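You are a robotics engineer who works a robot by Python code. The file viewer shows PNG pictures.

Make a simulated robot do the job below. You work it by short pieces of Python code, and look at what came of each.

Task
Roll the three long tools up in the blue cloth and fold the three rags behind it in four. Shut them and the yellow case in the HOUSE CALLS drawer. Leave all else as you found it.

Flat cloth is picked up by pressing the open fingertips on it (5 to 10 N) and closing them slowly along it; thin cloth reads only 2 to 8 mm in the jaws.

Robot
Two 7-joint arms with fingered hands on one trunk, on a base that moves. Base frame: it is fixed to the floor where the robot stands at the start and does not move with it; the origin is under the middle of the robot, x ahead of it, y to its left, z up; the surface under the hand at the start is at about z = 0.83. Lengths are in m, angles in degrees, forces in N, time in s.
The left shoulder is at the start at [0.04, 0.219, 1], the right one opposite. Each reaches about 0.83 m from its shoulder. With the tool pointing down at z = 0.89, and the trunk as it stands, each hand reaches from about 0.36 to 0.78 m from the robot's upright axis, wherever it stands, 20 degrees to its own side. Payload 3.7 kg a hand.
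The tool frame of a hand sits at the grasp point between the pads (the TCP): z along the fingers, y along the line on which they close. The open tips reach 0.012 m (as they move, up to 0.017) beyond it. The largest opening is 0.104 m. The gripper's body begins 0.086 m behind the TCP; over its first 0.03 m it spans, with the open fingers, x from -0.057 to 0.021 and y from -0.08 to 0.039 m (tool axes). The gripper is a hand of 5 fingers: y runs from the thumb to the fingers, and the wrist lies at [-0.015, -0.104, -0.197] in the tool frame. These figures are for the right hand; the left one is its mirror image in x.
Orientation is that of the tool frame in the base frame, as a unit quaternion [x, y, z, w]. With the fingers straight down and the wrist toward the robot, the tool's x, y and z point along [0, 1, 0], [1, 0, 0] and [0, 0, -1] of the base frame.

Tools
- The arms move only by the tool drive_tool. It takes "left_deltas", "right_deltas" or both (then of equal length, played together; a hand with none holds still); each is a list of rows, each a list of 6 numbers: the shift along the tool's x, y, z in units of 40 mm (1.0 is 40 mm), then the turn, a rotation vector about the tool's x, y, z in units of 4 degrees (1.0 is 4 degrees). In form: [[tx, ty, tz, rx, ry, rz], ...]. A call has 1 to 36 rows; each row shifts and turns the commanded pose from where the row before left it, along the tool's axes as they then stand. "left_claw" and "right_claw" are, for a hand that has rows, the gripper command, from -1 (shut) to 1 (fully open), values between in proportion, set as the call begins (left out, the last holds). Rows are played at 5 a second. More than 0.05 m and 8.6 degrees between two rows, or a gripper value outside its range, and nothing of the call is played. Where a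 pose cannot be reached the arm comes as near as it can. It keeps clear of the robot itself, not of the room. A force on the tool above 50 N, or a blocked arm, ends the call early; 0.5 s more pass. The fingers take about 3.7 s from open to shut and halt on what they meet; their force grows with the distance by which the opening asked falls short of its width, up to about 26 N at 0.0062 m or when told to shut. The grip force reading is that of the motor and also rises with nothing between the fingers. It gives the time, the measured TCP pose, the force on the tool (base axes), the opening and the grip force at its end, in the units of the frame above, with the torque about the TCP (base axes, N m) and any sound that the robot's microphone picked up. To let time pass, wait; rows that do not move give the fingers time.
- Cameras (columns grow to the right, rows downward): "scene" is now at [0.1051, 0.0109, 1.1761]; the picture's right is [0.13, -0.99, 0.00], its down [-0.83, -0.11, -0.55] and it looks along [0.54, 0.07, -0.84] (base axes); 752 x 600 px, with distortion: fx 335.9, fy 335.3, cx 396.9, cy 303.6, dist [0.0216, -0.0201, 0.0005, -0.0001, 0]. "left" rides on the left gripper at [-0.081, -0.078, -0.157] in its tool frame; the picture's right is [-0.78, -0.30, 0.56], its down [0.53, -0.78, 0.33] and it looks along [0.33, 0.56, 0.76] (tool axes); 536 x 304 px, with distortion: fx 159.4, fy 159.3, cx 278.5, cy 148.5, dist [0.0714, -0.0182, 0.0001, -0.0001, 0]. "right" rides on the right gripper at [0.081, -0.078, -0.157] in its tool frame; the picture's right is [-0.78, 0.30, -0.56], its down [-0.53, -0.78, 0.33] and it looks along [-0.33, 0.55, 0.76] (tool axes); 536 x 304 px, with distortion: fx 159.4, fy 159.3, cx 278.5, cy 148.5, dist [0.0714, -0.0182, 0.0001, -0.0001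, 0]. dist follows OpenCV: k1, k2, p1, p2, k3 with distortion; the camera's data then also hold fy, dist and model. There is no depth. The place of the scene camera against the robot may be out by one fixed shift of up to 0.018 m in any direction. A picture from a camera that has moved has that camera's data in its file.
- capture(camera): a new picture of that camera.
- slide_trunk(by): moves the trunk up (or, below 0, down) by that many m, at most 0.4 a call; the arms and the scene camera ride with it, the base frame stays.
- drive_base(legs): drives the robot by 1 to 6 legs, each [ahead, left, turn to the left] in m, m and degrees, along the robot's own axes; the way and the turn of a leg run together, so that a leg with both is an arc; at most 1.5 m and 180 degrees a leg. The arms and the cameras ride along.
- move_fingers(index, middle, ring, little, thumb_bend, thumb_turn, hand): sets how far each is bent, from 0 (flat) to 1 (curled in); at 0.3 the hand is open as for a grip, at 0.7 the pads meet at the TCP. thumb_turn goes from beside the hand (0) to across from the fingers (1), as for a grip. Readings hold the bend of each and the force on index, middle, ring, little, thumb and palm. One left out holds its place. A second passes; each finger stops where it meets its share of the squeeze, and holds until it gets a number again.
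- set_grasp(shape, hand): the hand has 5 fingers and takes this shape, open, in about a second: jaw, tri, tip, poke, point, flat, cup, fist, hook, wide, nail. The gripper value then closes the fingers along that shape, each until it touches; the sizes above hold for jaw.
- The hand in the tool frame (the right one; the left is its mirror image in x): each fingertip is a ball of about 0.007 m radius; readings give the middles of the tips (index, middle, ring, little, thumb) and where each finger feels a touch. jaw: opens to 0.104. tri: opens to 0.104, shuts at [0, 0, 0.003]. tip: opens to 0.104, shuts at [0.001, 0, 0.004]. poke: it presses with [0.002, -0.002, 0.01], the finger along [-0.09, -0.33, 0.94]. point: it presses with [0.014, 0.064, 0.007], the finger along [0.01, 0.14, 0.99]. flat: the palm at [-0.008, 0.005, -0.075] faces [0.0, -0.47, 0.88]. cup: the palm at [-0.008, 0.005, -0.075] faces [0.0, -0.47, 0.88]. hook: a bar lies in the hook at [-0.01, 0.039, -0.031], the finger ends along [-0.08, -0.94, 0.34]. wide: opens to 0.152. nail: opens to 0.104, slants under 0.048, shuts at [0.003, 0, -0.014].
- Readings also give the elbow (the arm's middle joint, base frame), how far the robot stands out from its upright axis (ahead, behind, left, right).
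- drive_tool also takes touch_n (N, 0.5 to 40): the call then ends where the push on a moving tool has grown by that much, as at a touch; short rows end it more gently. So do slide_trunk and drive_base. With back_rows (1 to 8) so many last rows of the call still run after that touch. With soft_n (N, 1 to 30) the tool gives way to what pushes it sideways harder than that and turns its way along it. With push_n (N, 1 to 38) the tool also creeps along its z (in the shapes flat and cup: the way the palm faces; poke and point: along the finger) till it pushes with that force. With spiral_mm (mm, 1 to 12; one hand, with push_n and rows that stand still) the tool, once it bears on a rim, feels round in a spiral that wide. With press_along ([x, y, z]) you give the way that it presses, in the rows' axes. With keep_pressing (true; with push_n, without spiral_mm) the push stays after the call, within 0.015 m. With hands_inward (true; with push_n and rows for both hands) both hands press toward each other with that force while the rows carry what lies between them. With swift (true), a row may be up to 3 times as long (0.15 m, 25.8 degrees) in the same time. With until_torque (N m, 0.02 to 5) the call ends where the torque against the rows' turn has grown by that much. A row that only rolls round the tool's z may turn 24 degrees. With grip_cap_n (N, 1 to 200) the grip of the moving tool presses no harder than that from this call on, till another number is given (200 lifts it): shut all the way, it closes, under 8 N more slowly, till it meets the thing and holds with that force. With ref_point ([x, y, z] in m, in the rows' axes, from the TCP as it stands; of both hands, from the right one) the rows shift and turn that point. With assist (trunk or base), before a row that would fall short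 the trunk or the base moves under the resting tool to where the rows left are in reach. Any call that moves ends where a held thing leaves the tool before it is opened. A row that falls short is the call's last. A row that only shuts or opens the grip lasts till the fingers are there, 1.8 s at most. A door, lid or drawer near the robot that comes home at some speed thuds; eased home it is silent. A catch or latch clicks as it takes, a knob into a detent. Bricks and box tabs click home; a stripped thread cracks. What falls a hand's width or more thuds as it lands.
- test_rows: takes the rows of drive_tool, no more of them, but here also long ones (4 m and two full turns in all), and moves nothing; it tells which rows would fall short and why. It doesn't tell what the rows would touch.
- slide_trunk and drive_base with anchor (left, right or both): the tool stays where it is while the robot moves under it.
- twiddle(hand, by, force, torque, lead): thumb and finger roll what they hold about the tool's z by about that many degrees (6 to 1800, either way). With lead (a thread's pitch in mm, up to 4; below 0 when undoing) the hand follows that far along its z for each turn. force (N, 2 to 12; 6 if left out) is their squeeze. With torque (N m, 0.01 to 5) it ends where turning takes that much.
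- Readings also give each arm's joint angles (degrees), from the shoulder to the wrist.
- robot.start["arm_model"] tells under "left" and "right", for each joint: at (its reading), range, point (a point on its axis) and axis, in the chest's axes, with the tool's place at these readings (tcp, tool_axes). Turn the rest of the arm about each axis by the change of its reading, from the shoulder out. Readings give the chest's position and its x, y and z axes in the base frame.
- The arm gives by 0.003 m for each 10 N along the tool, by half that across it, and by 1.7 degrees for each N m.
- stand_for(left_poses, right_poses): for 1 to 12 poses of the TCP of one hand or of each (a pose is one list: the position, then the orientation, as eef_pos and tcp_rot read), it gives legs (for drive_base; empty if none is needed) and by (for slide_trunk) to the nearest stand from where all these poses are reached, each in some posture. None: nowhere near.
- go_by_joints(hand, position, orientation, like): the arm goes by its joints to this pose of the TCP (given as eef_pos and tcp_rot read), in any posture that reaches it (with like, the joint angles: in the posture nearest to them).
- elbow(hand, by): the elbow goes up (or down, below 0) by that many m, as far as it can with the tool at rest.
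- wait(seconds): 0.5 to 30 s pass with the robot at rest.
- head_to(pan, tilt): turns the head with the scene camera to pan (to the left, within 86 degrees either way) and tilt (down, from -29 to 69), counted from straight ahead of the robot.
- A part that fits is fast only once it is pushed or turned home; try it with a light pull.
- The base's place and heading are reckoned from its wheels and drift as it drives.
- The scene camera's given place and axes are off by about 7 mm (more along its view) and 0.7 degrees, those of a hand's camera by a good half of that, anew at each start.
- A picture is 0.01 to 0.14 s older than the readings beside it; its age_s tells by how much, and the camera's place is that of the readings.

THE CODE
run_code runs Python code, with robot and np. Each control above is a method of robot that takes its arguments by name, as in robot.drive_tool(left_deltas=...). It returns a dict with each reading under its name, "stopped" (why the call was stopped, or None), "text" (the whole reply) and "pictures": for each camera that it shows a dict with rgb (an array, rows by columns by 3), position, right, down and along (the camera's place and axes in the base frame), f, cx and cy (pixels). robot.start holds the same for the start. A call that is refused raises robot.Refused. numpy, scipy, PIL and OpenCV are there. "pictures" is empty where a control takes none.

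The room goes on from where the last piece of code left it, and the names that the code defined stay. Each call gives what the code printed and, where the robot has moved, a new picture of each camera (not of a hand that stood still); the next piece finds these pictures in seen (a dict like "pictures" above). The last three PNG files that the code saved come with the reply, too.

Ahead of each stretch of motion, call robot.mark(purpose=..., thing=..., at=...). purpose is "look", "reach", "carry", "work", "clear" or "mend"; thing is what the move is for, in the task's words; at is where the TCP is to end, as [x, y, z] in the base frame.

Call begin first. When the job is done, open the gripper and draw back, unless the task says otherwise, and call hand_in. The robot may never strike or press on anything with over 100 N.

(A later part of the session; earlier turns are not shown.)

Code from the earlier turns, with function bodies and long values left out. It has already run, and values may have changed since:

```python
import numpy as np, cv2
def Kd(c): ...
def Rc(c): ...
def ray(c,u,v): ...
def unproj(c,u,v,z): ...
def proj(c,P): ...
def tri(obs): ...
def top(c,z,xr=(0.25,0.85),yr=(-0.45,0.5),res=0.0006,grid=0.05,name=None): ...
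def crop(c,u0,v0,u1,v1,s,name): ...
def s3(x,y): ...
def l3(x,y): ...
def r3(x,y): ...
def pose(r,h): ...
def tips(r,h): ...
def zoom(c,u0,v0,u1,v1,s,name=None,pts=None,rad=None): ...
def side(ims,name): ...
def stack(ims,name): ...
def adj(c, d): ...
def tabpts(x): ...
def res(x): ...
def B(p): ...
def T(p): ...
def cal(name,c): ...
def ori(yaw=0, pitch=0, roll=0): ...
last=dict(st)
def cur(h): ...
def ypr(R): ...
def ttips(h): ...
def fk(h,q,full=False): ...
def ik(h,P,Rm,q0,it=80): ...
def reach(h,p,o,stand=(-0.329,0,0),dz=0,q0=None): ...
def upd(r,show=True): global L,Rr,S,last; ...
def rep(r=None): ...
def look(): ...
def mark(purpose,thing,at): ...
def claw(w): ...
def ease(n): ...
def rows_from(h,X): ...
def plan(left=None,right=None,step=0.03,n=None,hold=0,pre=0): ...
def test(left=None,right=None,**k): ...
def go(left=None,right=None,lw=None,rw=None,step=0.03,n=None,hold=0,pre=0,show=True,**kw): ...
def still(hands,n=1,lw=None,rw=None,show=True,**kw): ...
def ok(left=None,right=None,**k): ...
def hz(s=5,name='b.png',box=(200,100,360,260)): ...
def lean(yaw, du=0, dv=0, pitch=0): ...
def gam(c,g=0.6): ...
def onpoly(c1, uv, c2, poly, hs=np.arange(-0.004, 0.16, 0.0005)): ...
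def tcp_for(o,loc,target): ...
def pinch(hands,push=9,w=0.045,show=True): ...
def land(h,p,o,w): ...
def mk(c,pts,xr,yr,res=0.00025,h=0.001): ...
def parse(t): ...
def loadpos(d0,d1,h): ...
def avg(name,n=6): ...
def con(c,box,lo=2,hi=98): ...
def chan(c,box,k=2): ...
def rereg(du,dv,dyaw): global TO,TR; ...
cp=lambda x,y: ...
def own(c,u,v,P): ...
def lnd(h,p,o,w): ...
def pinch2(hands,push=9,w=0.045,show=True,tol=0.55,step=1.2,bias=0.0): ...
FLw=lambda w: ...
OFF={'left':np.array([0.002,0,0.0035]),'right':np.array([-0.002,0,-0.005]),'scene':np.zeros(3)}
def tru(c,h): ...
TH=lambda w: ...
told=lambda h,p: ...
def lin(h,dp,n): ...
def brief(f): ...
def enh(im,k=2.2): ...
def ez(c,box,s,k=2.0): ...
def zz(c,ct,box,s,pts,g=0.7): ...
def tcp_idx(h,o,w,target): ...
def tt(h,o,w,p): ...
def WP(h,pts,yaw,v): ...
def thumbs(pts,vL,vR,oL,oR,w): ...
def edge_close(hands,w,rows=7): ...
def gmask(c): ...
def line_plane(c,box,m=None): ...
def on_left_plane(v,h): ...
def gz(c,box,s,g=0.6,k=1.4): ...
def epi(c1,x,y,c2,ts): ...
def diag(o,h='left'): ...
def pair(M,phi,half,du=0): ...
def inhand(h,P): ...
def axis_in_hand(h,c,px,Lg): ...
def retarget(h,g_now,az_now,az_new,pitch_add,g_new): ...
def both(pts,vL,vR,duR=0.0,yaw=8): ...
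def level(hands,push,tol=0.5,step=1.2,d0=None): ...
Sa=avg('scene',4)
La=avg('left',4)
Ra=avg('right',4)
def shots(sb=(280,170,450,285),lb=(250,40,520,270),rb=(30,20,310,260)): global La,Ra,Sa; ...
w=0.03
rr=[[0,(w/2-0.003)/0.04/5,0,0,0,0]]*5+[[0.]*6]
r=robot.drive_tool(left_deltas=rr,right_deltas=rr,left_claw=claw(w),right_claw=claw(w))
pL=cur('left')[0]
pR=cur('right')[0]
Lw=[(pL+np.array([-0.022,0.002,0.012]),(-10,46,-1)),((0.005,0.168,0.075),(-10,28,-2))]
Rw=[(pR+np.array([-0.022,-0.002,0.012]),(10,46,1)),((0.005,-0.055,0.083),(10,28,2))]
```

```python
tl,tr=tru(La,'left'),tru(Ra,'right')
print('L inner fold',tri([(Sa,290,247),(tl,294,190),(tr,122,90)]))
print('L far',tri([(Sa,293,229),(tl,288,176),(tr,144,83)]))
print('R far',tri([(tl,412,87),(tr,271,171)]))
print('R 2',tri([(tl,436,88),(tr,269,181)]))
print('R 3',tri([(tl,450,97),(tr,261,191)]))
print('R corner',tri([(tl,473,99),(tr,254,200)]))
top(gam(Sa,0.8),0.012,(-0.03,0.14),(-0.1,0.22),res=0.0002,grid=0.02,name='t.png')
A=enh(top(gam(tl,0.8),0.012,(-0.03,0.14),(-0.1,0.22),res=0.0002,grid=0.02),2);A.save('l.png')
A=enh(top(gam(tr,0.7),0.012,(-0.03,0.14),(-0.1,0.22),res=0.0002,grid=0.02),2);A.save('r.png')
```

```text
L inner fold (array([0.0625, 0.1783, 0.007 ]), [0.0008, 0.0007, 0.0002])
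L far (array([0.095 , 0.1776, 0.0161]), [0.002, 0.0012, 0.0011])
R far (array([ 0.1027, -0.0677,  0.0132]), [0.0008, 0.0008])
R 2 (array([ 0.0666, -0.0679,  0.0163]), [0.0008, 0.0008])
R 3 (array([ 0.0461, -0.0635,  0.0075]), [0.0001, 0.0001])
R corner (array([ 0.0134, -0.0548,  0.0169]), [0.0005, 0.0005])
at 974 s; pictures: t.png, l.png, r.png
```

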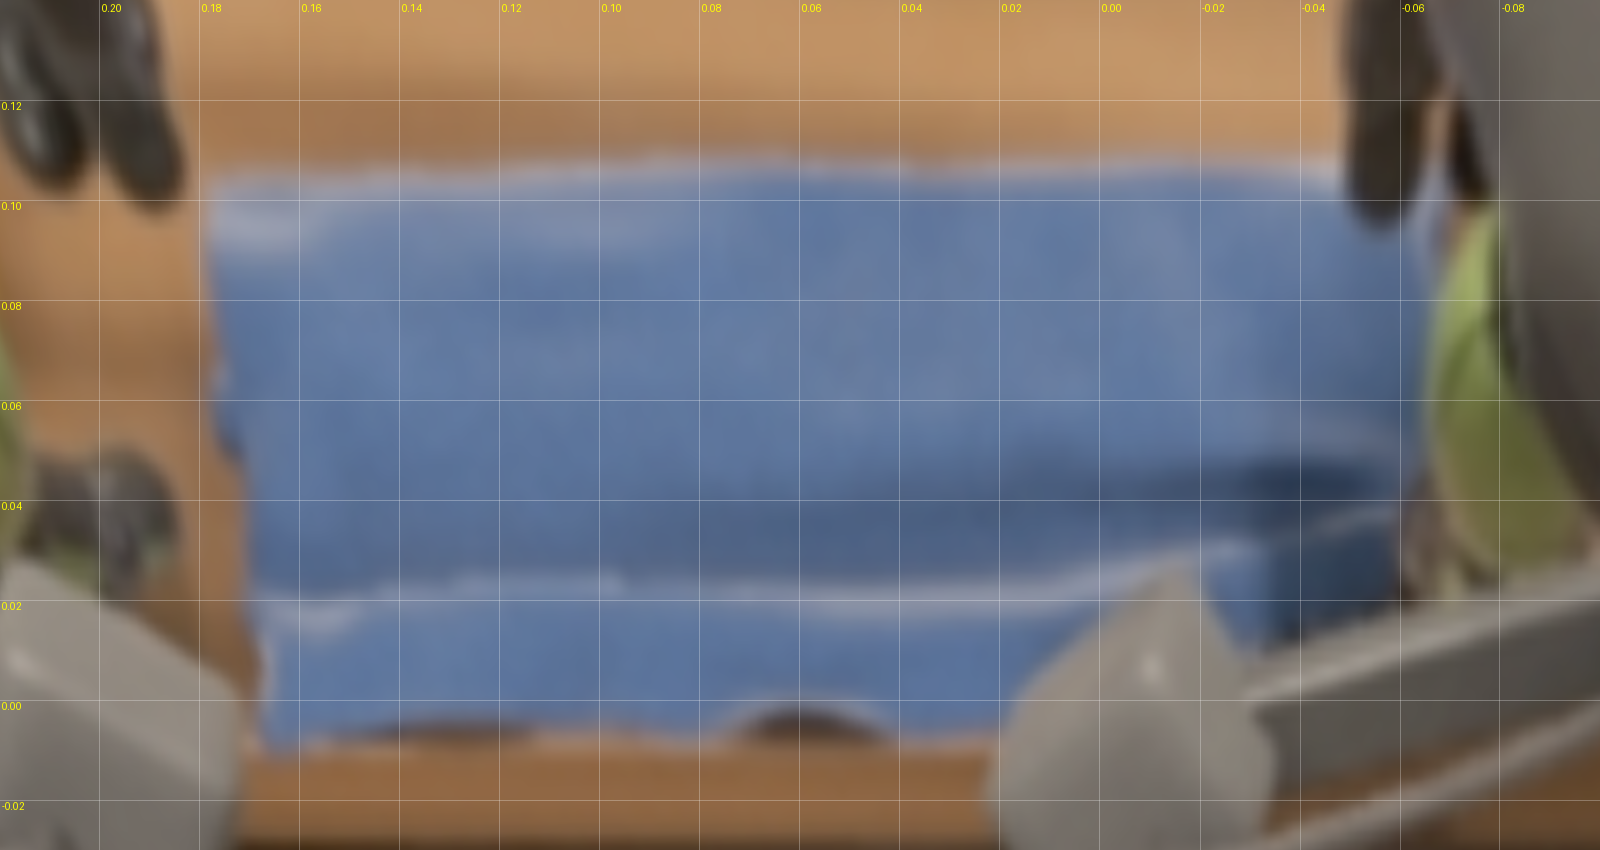

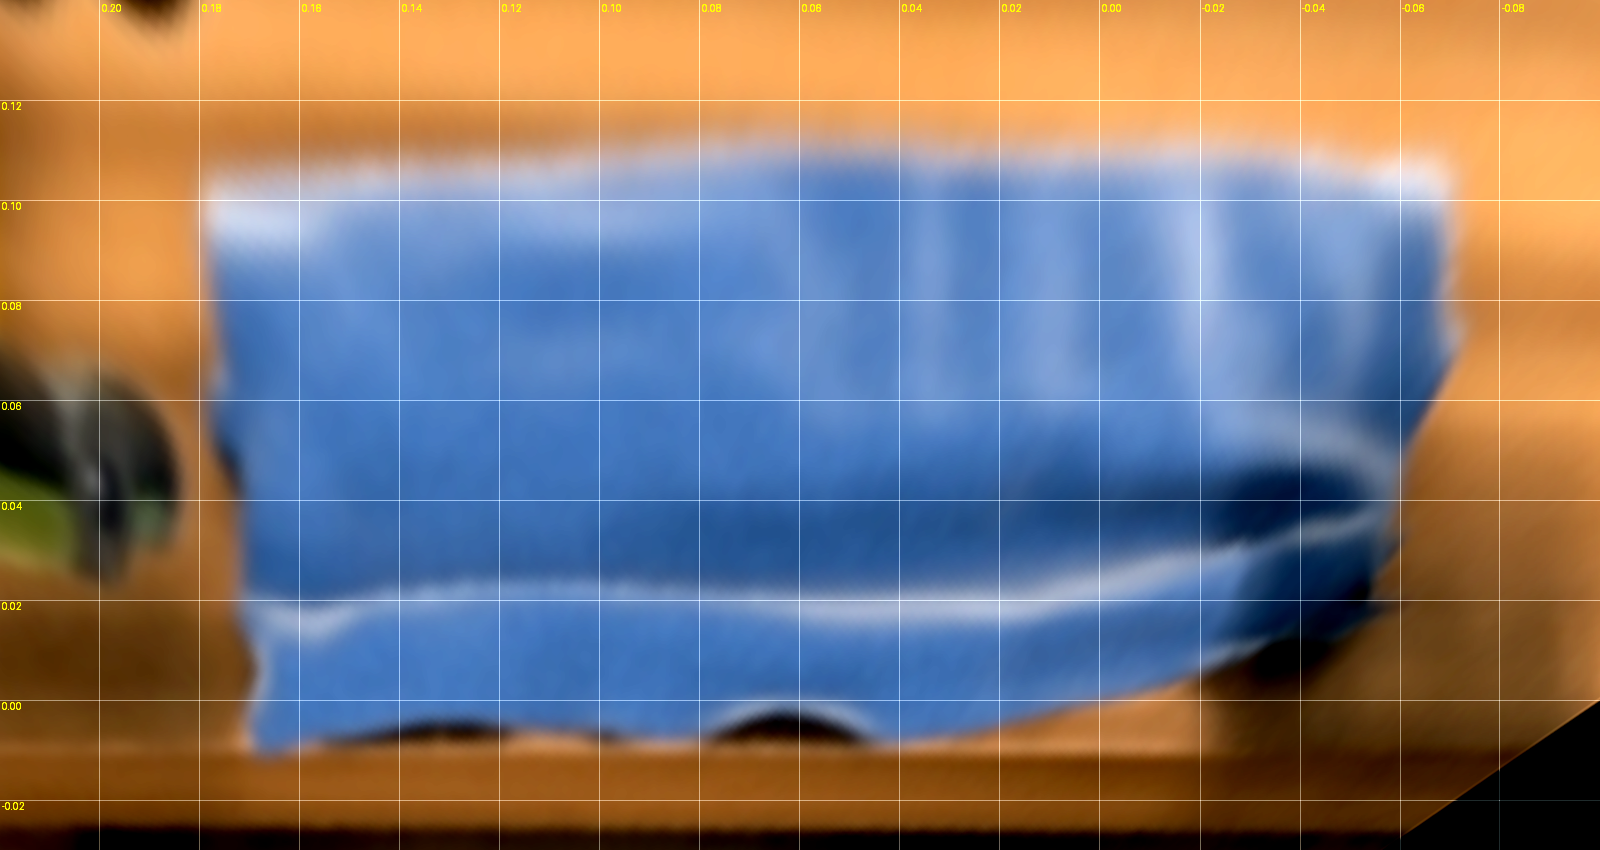

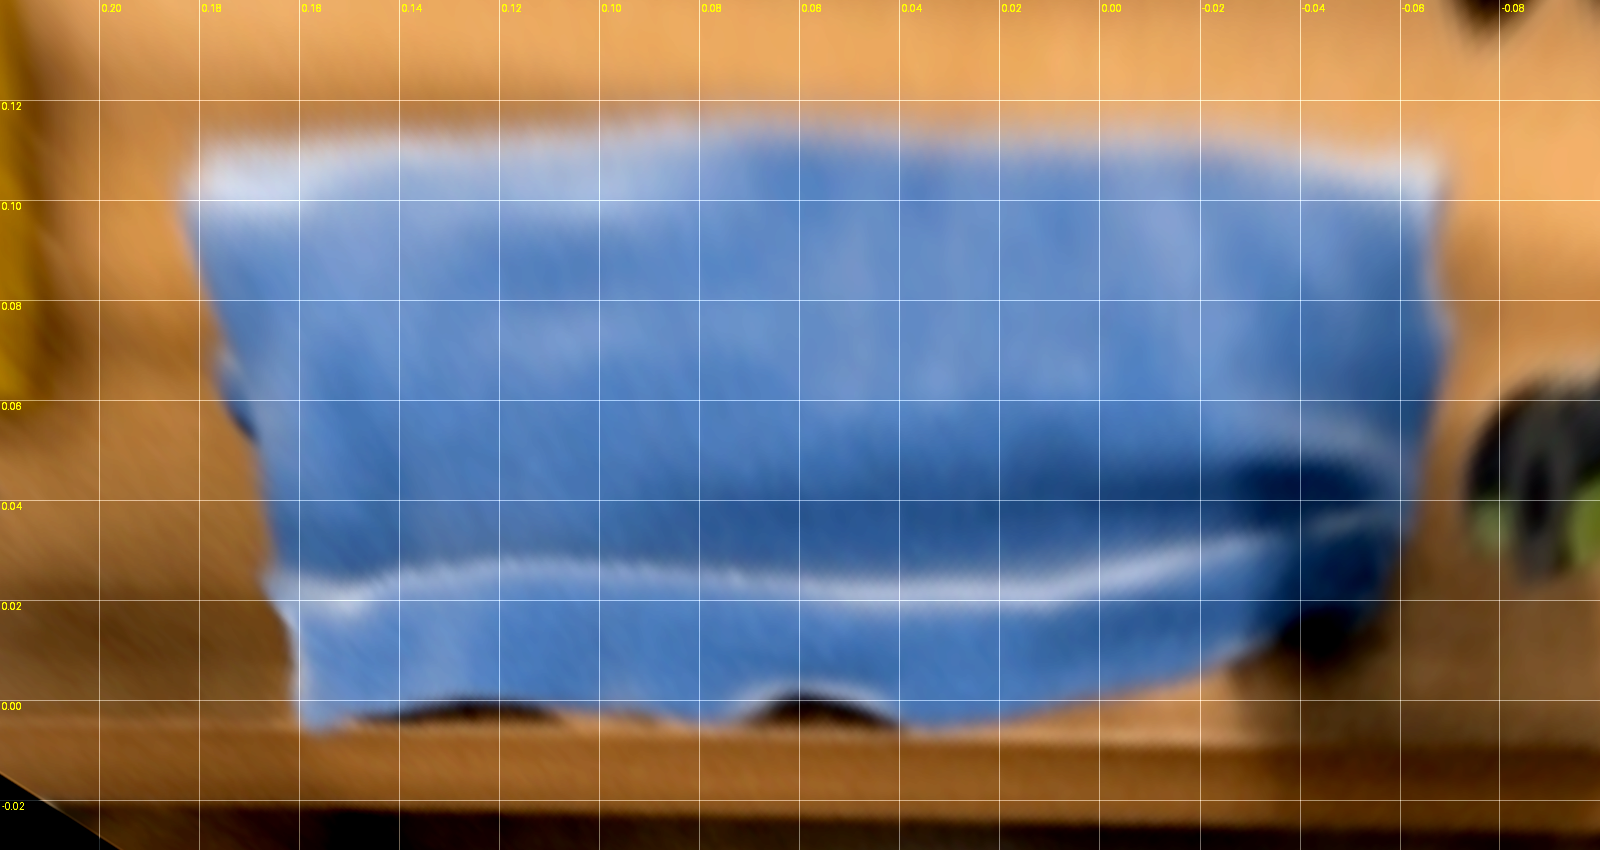

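```python
w=0.033
oL=(-8,7,-2);oR=(8,7,2)
tL=np.array([0.040,0.169,0.0125]); tR=np.array([0.043,-0.056,0.0125])
Lw=[(tt('left',oL,w,tL+[-0.004,0,0.035]),oL),(tt('left',oL,w,tL),oL)]
Rw=[(tt('right',oR,w,tR+[-0.004,0,0.035]),oR),(tt('right',oR,w,tR),oR)]
print(Lw,Rw)
if ok(Lw,Rw):
    mark('reach','blue cloth',Lw[-1][0])
    go(Lw,Rw,lw=w,rw=w,n=10,hold=1)
for h in ['left','right']: print(ttips(h)+OFF[h])
shots()
```

```text
[(array([0.0573, 0.1659, 0.0499]), (-8, 7, -2)), (array([0.0613, 0.1659, 0.0149]), (-8, 7, -2))] [(array([ 0.0643, -0.0529,  0.0584]), (8, 7, 2)), (array([ 0.0683, -0.0529,  0.0234]), (8, 7, 2))]
 t976.2 L [0.0609 0.1658 0.0143] [-8.4  6.9 -1.9] F [-0.3  1.   0.1] w 0.0329 g 0.0 ff [0.0, 0.1, 0.0, 0.0, 0.1, 0.0] q [  94   50 -106  113   45  -55   73]
 t976.2 R [ 0.0683 -0.0524  0.023 ] [8.1 6.8 1.9] F [-0.  -0.3  0.1] w 0.0321 g 0.0 ff [0.0, 0.0, 0.1, 0.0, 0.0, 0.0] q [ 86  32 -94 106  43 -69  78]
   left joints allow a turn about the tool's z of : [30.0, -130.0]
   right joints allow a turn about the tool's z of : [130.0, -200.0]
[[0.086  0.1559 0.0164]
 [0.087  0.1733 0.0164]
 [0.0902 0.1896 0.0198]
 [0.0937 0.2047 0.0319]
 [0.04   0.1689 0.0124]]
[[ 0.0893 -0.0435  0.0173]
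 [ 0.0914 -0.0598  0.0165]
 [ 0.0942 -0.0767  0.02  ]
 [ 0.0971 -0.092   0.0321]
 [ 0.0428 -0.0558  0.0122]]
at 977 s; pictures: scene, right, left, s.png, l.png, r.png
```

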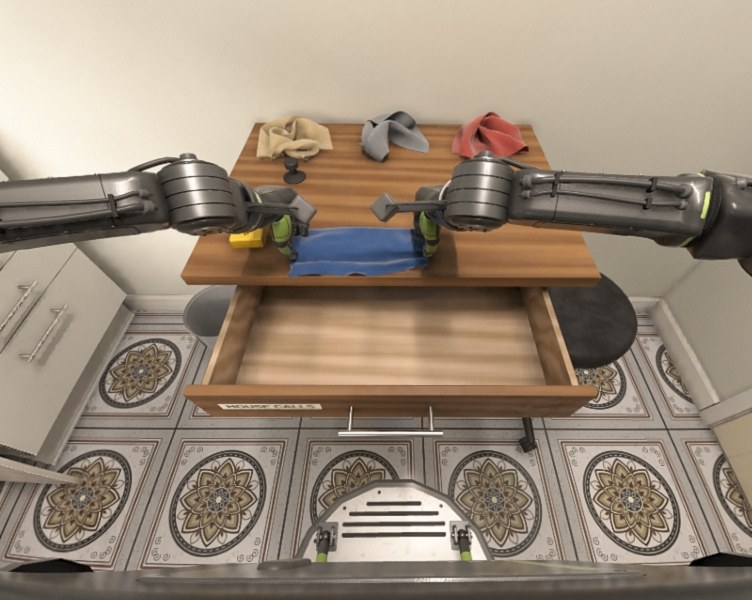

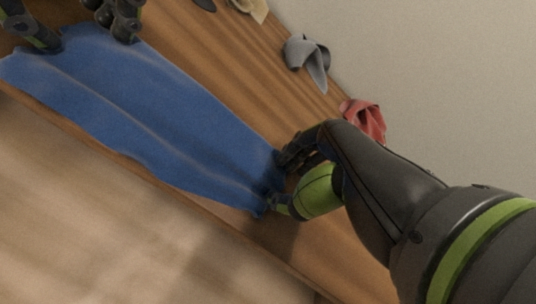

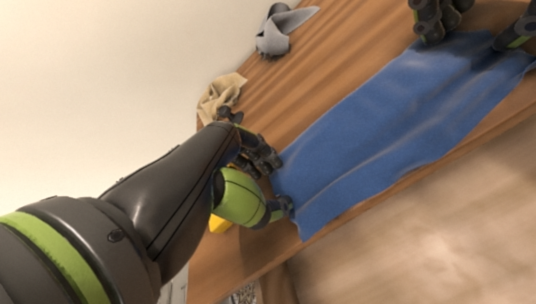

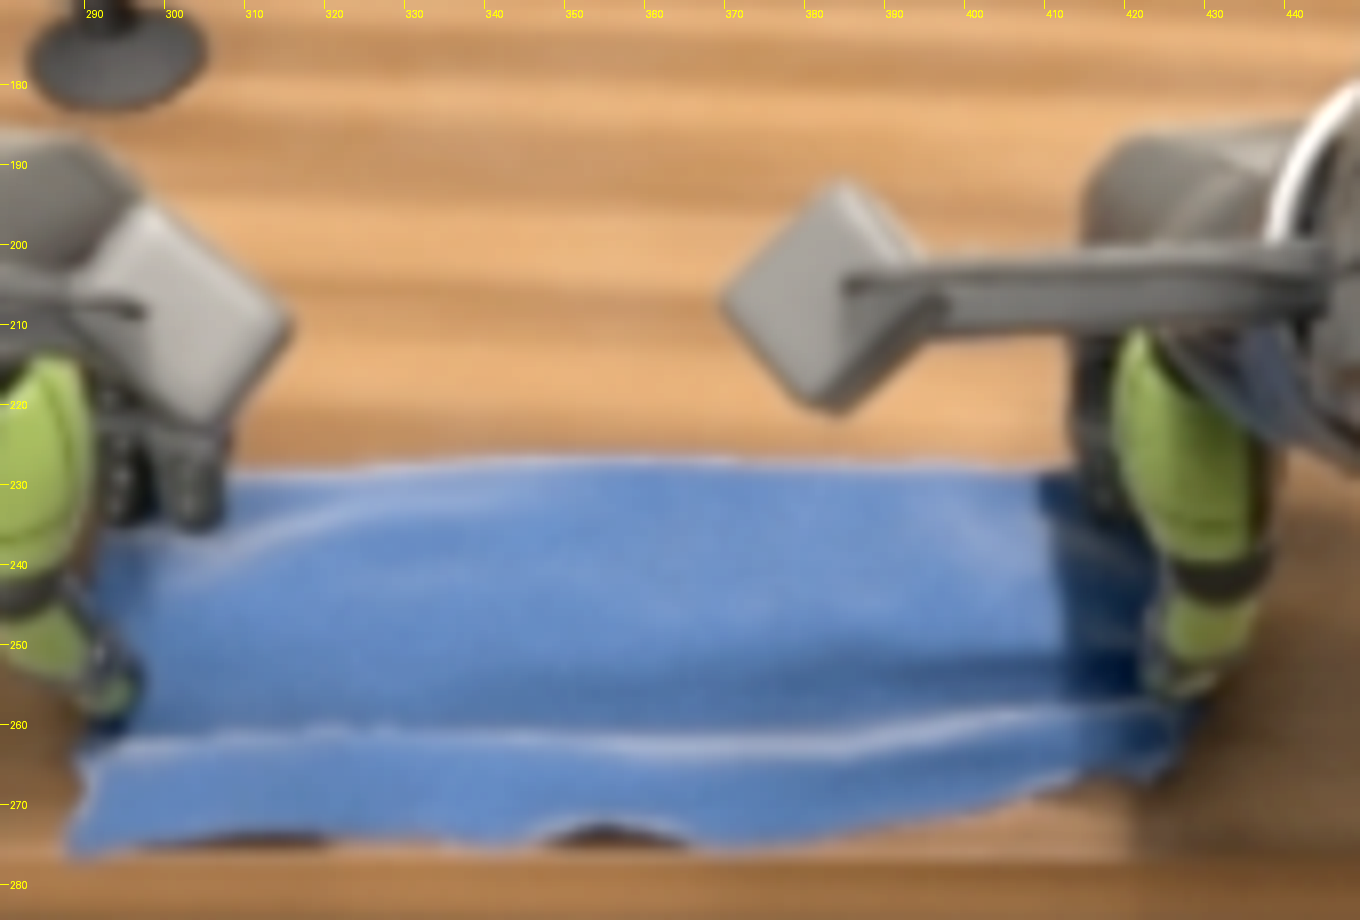

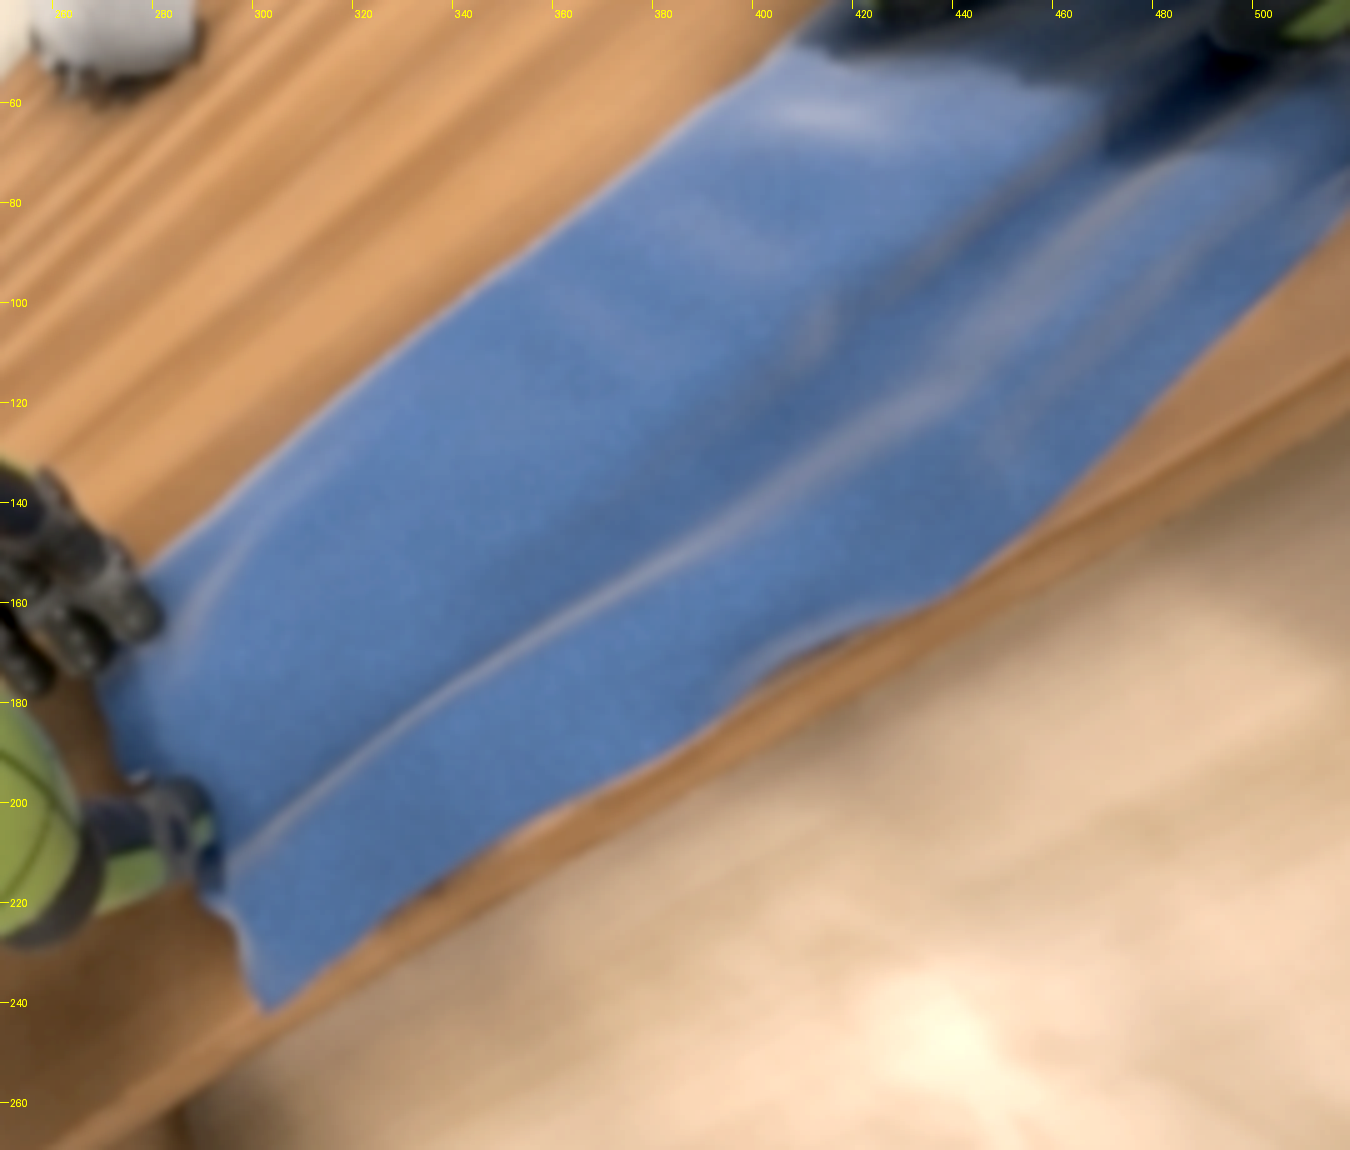

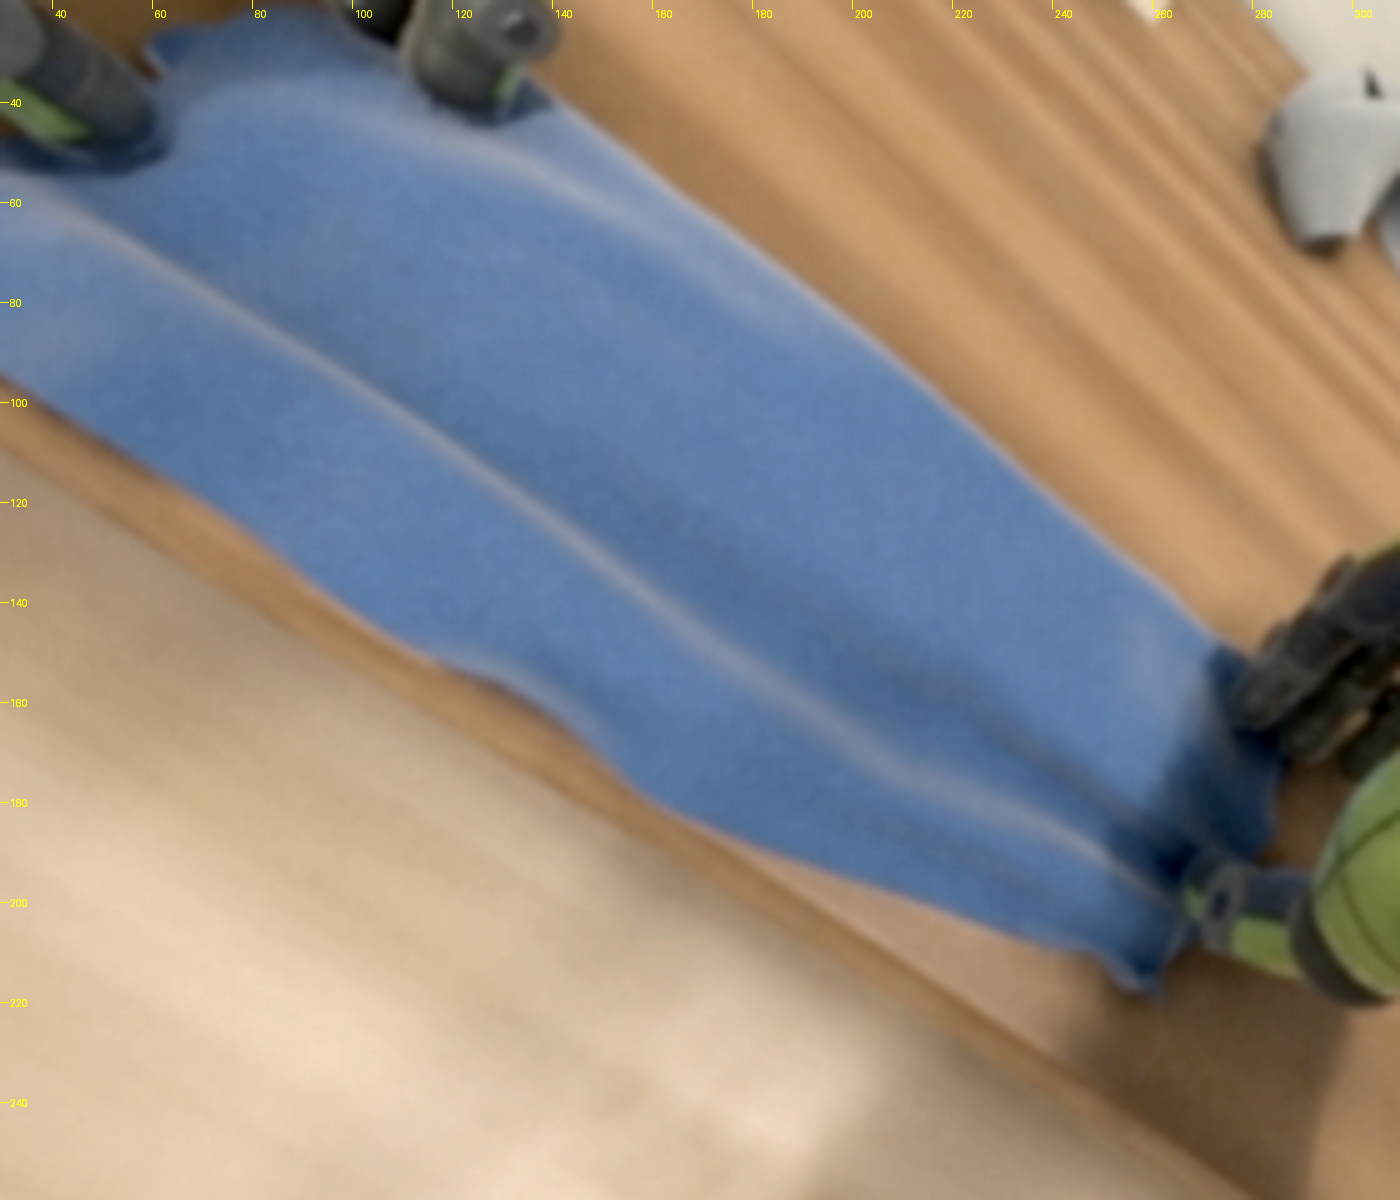

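```python
oL=(-3,5,-3.5);oR=(3,5,3.5)
tL=np.array([0.040,0.163,0.0115]); tR=np.array([0.043,-0.0495,0.0115])
Lw=[(tt('left',oL,w,tL),oL)];Rw=[(tt('right',oR,w,tR),oR)]
if ok(Lw,Rw):
    go(Lw,Rw,n=3,show=False)
    d0=dict(last)
    still(['left','right'],n=3,push_n=3.5)
    for h in ['left','right']: print(loadpos(d0,last,h),ttips(h)+OFF[h])
    mark('reach','blue cloth',Lw[-1][0])
    rr=[[0,0.007/0.04/7,0,0,0,0]]*7+[[0.]*6]*3
    r=robot.drive_tool(left_deltas=rr,right_deltas=rr,left_claw=-1.,right_claw=-1.,push_n=3.5); upd(r)
    for h in ['left','right']: print(ttips(h)+OFF[h])
shots()
```

```text
t980.0 L [0.0621 0.1621 0.0097] [-2.7  5.  -3.1] F [-0.3  1.5  2.4] w 0.0332 g 0.1 ff [0.0, 0.0, 0.1, 0.1, 0.0, 0.0] q [  93   48 -105  112   46  -59   78]
 t980.0 R [ 0.0686 -0.049   0.0193] [3.  4.9 3.6] F [-0.1 -0.5  2.6] w 0.0327 g 0.0 ff [0.0, 0.0, 0.1, 0.1, 0.1, 0.0] q [ 85  30 -93 104  44 -72  82]
   left_mean force : [-0.03, 1.33, 0.76]
   right_mean force : [-0.11, -0.51, 1.16]
   left joints allow a turn about the tool's z of : [40.0, -120.0]
   right joints allow a turn about the tool's z of : [130.0, -180.0]
(array([ 0.0019, -0.0352]), array([ 0.1,  0.1, -2.1])) [[0.0873 0.1554 0.0115]
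 [0.0872 0.1719 0.0108]
 [0.0889 0.1884 0.0138]
 [0.0913 0.2041 0.0255]
 [0.0408 0.1628 0.0086]]
(array([ 0.0151, -0.0241]), array([ 0.1,  0.2, -2.8])) [[ 0.0903 -0.0422  0.013 ]
 [ 0.0909 -0.0585  0.0117]
 [ 0.0924 -0.0757  0.0147]
 [ 0.0942 -0.0916  0.0262]
 [ 0.0427 -0.0501  0.0093]]
 t982.5 L [0.0691 0.1608 0.0098] [-2.9  5.1 -3.2] F [-0.2  0.4  3.9] w 0.0 g 26.1 ff [0.1, 0.1, 0.1, 0.0, 0.0, 0.0] q [  93   47 -105  110   46  -59   78]
 t982.5 R [ 0.0763 -0.0484  0.0189] [3.  5.  3.5] F [-0.4 -0.7  2.9] w 0.0 g 25.6 ff [0.1, 0.1, 0.0, 0.1, 0.1, 0.0] q [ 85  29 -93 103  44 -72  81]
   left_mean force : [-0.43, 0.3, 3.7]
   right_mean force : [-0.58, -0.15, 3.39]
   left joints allow a turn about the tool's z of : [40.0, -130.0]
   right joints allow a turn about the tool's z of : [140.0, -160.0]
[[0.0724 0.1537 0.0094]
 [0.0722 0.1735 0.0097]
 [0.0722 0.1887 0.0122]
 [0.0741 0.2032 0.0235]
 [0.0607 0.1602 0.0085]]
[[ 0.0774 -0.0404  0.0107]
 [ 0.0762 -0.0568  0.0094]
 [ 0.0759 -0.076   0.0114]
 [ 0.0769 -0.092   0.0233]
 [ 0.0651 -0.0479  0.0093]]
at 983 s; pictures: scene, right, left, s.png, l.png, r.png
```

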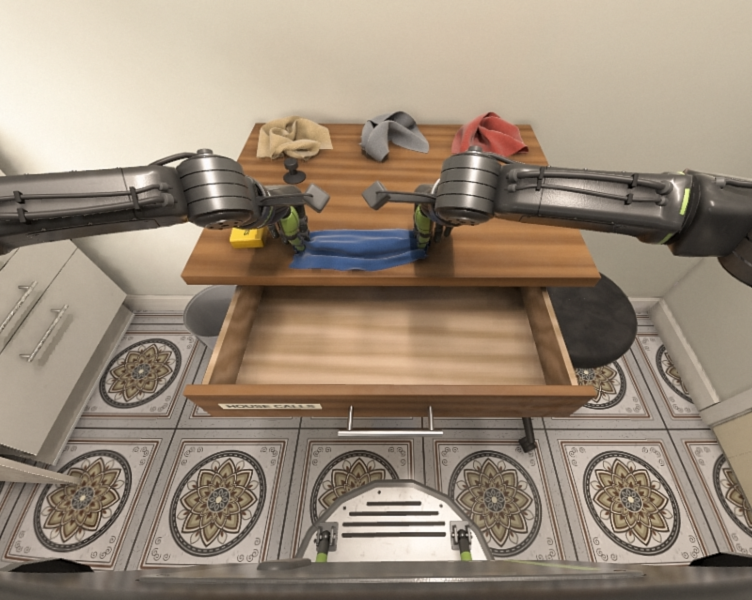

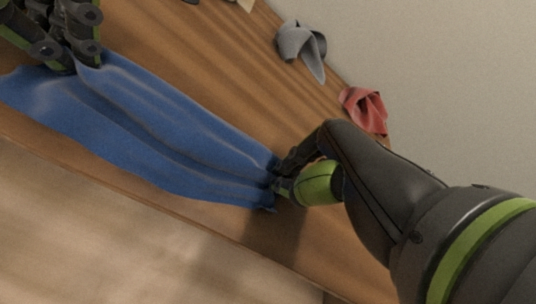

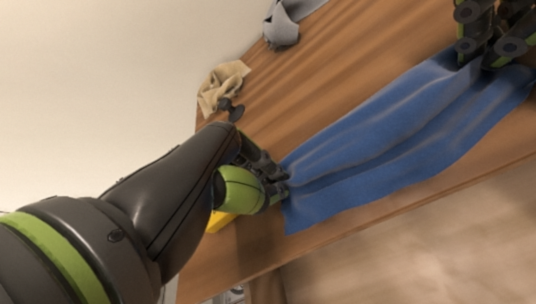

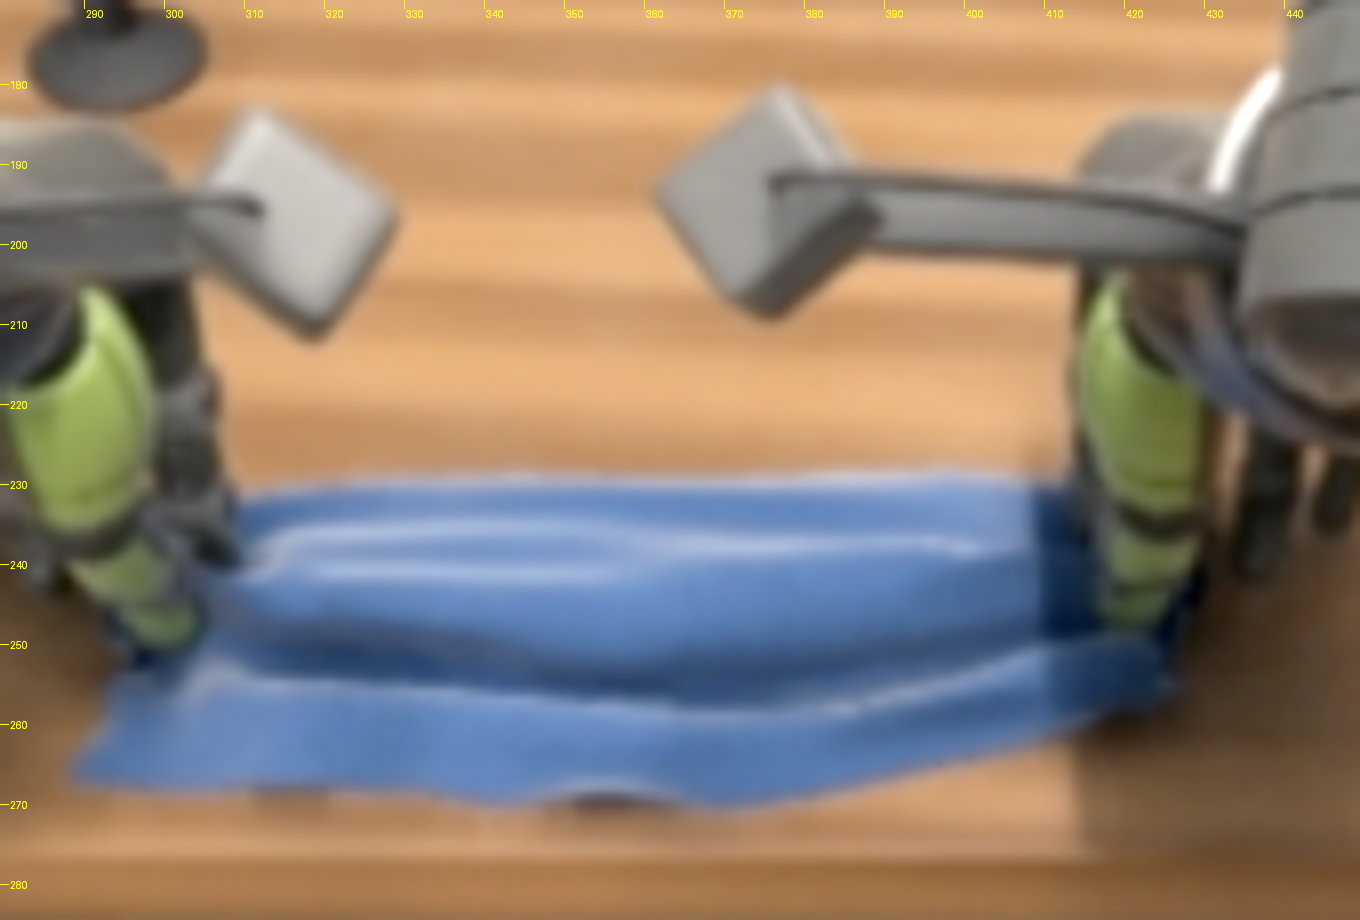

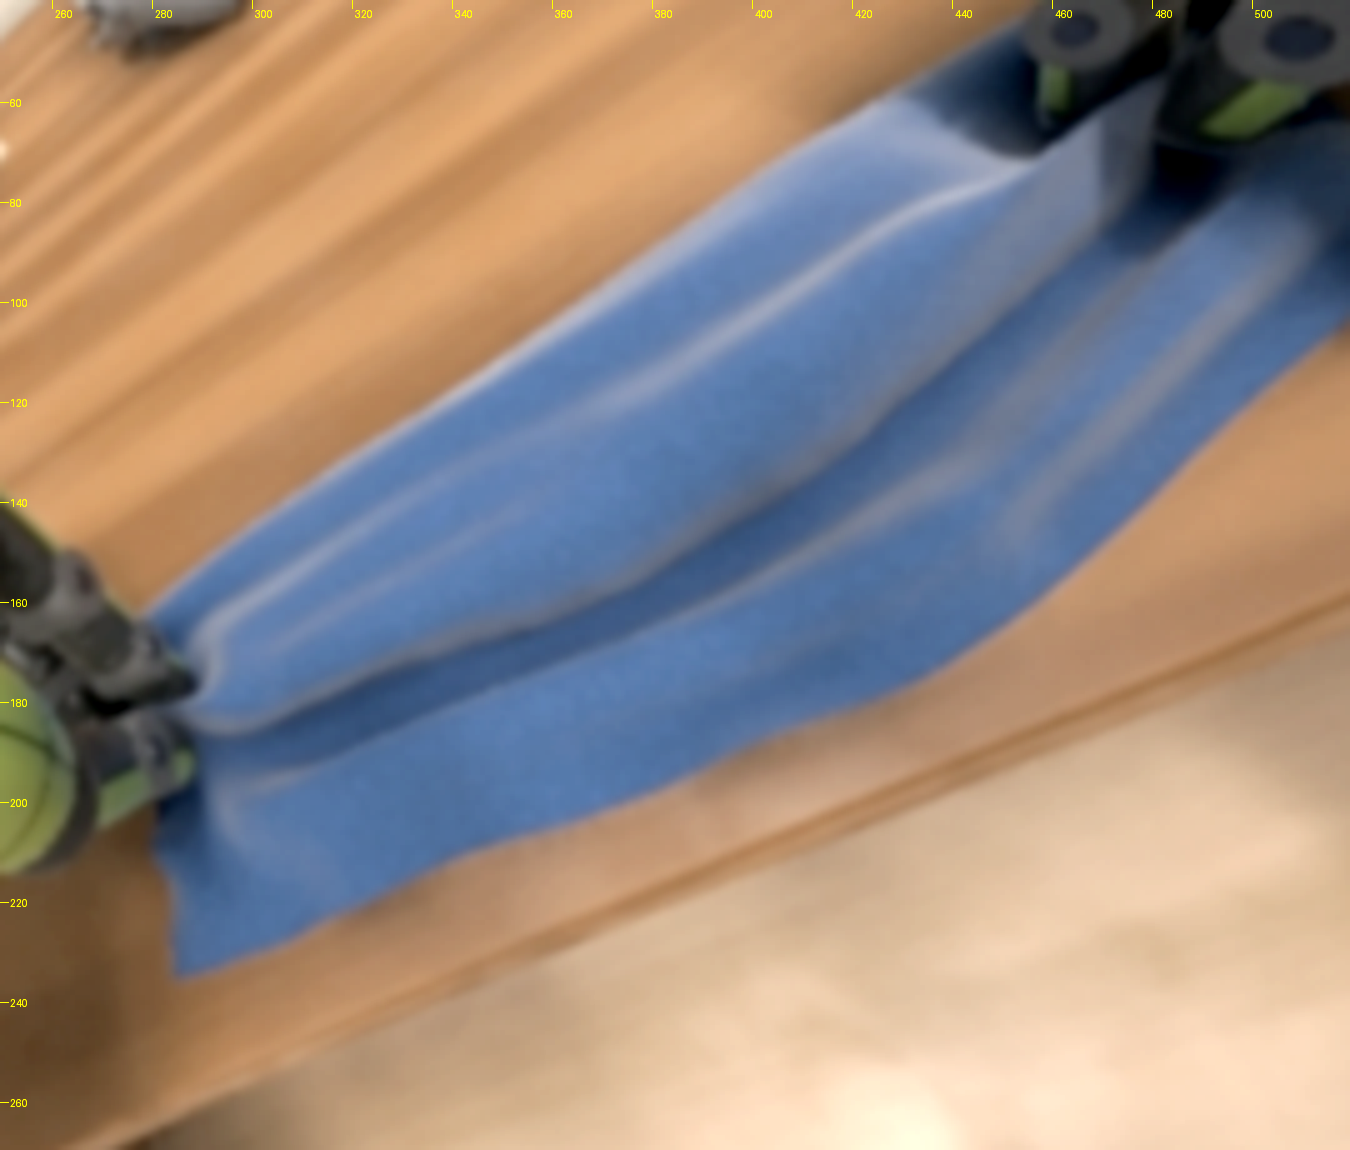

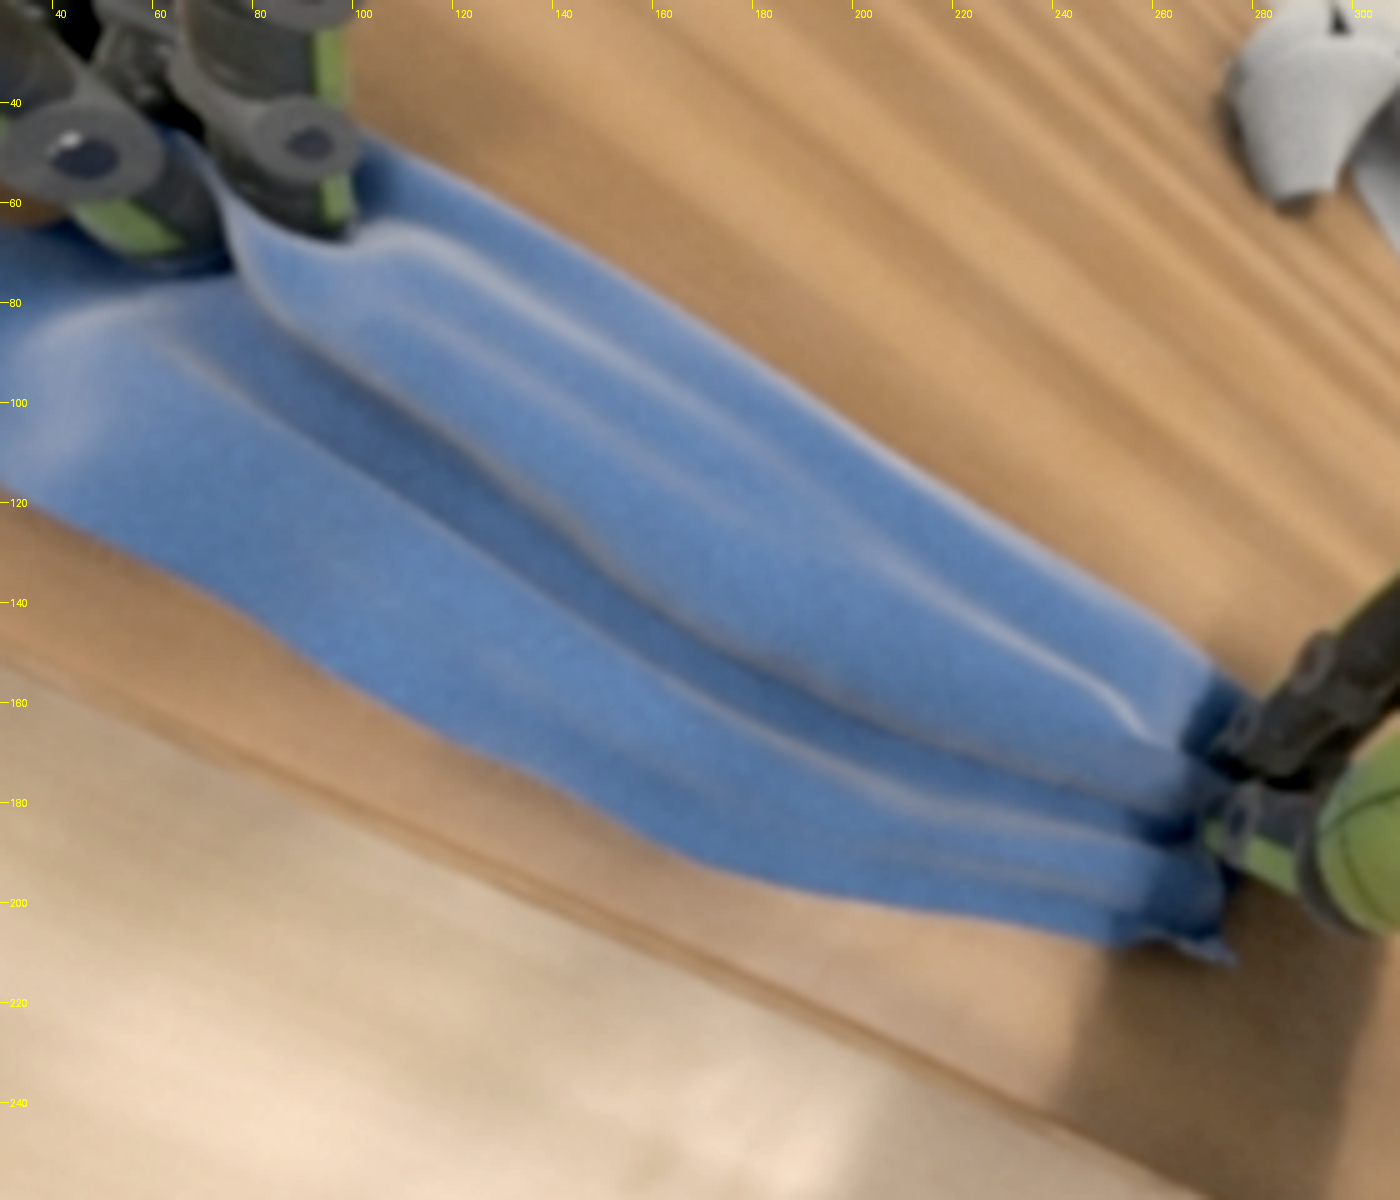

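```python
pL=cur('left')[0];pR=cur('right')[0]
oL=(-3,5,-3.5);oR=(3,5,3.5)
Lw=[(pL+[0.003,0,0.015],oL),(pL+[0.008,0,0.035],oL)]
Rw=[(pR+[0.001,0,0.015],oR),(pR+[0.004,0,0.035],oR)]
mark('carry','blue cloth',Lw[-1][0])
go(Lw,Rw,n=7,hold=3)
shots()
```

```text
t984.6 L [0.0771 0.162  0.0434] [-2.7  5.  -3.7] F [-0.4  0.7 -0.4] w 0.0 g 26.4 ff [0.0, 0.0, 0.1, 0.1, 0.0, 0.0] q [  96   47 -102  109   52  -60   74]
 t984.6 R [ 0.0804 -0.0485  0.0525] [3.  4.9 3.5] F [-0.1 -0.2 -0.7] w 0.0 g 26.1 ff [0.0, 0.0, 0.0, 0.0, 0.0, 0.0] q [ 88  29 -90 103  48 -74  78]
   left_mean force : [-0.28, 0.77, -0.36]
   right_mean force : [-0.12, -0.18, -0.66]
   left joints allow a turn about the tool's z of : [200.0, -130.0]
   right joints allow a turn about the tool's z of : [140.0, -150.0]
at 985 s; pictures: scene, right, left, s.png, l.png, r.png
```

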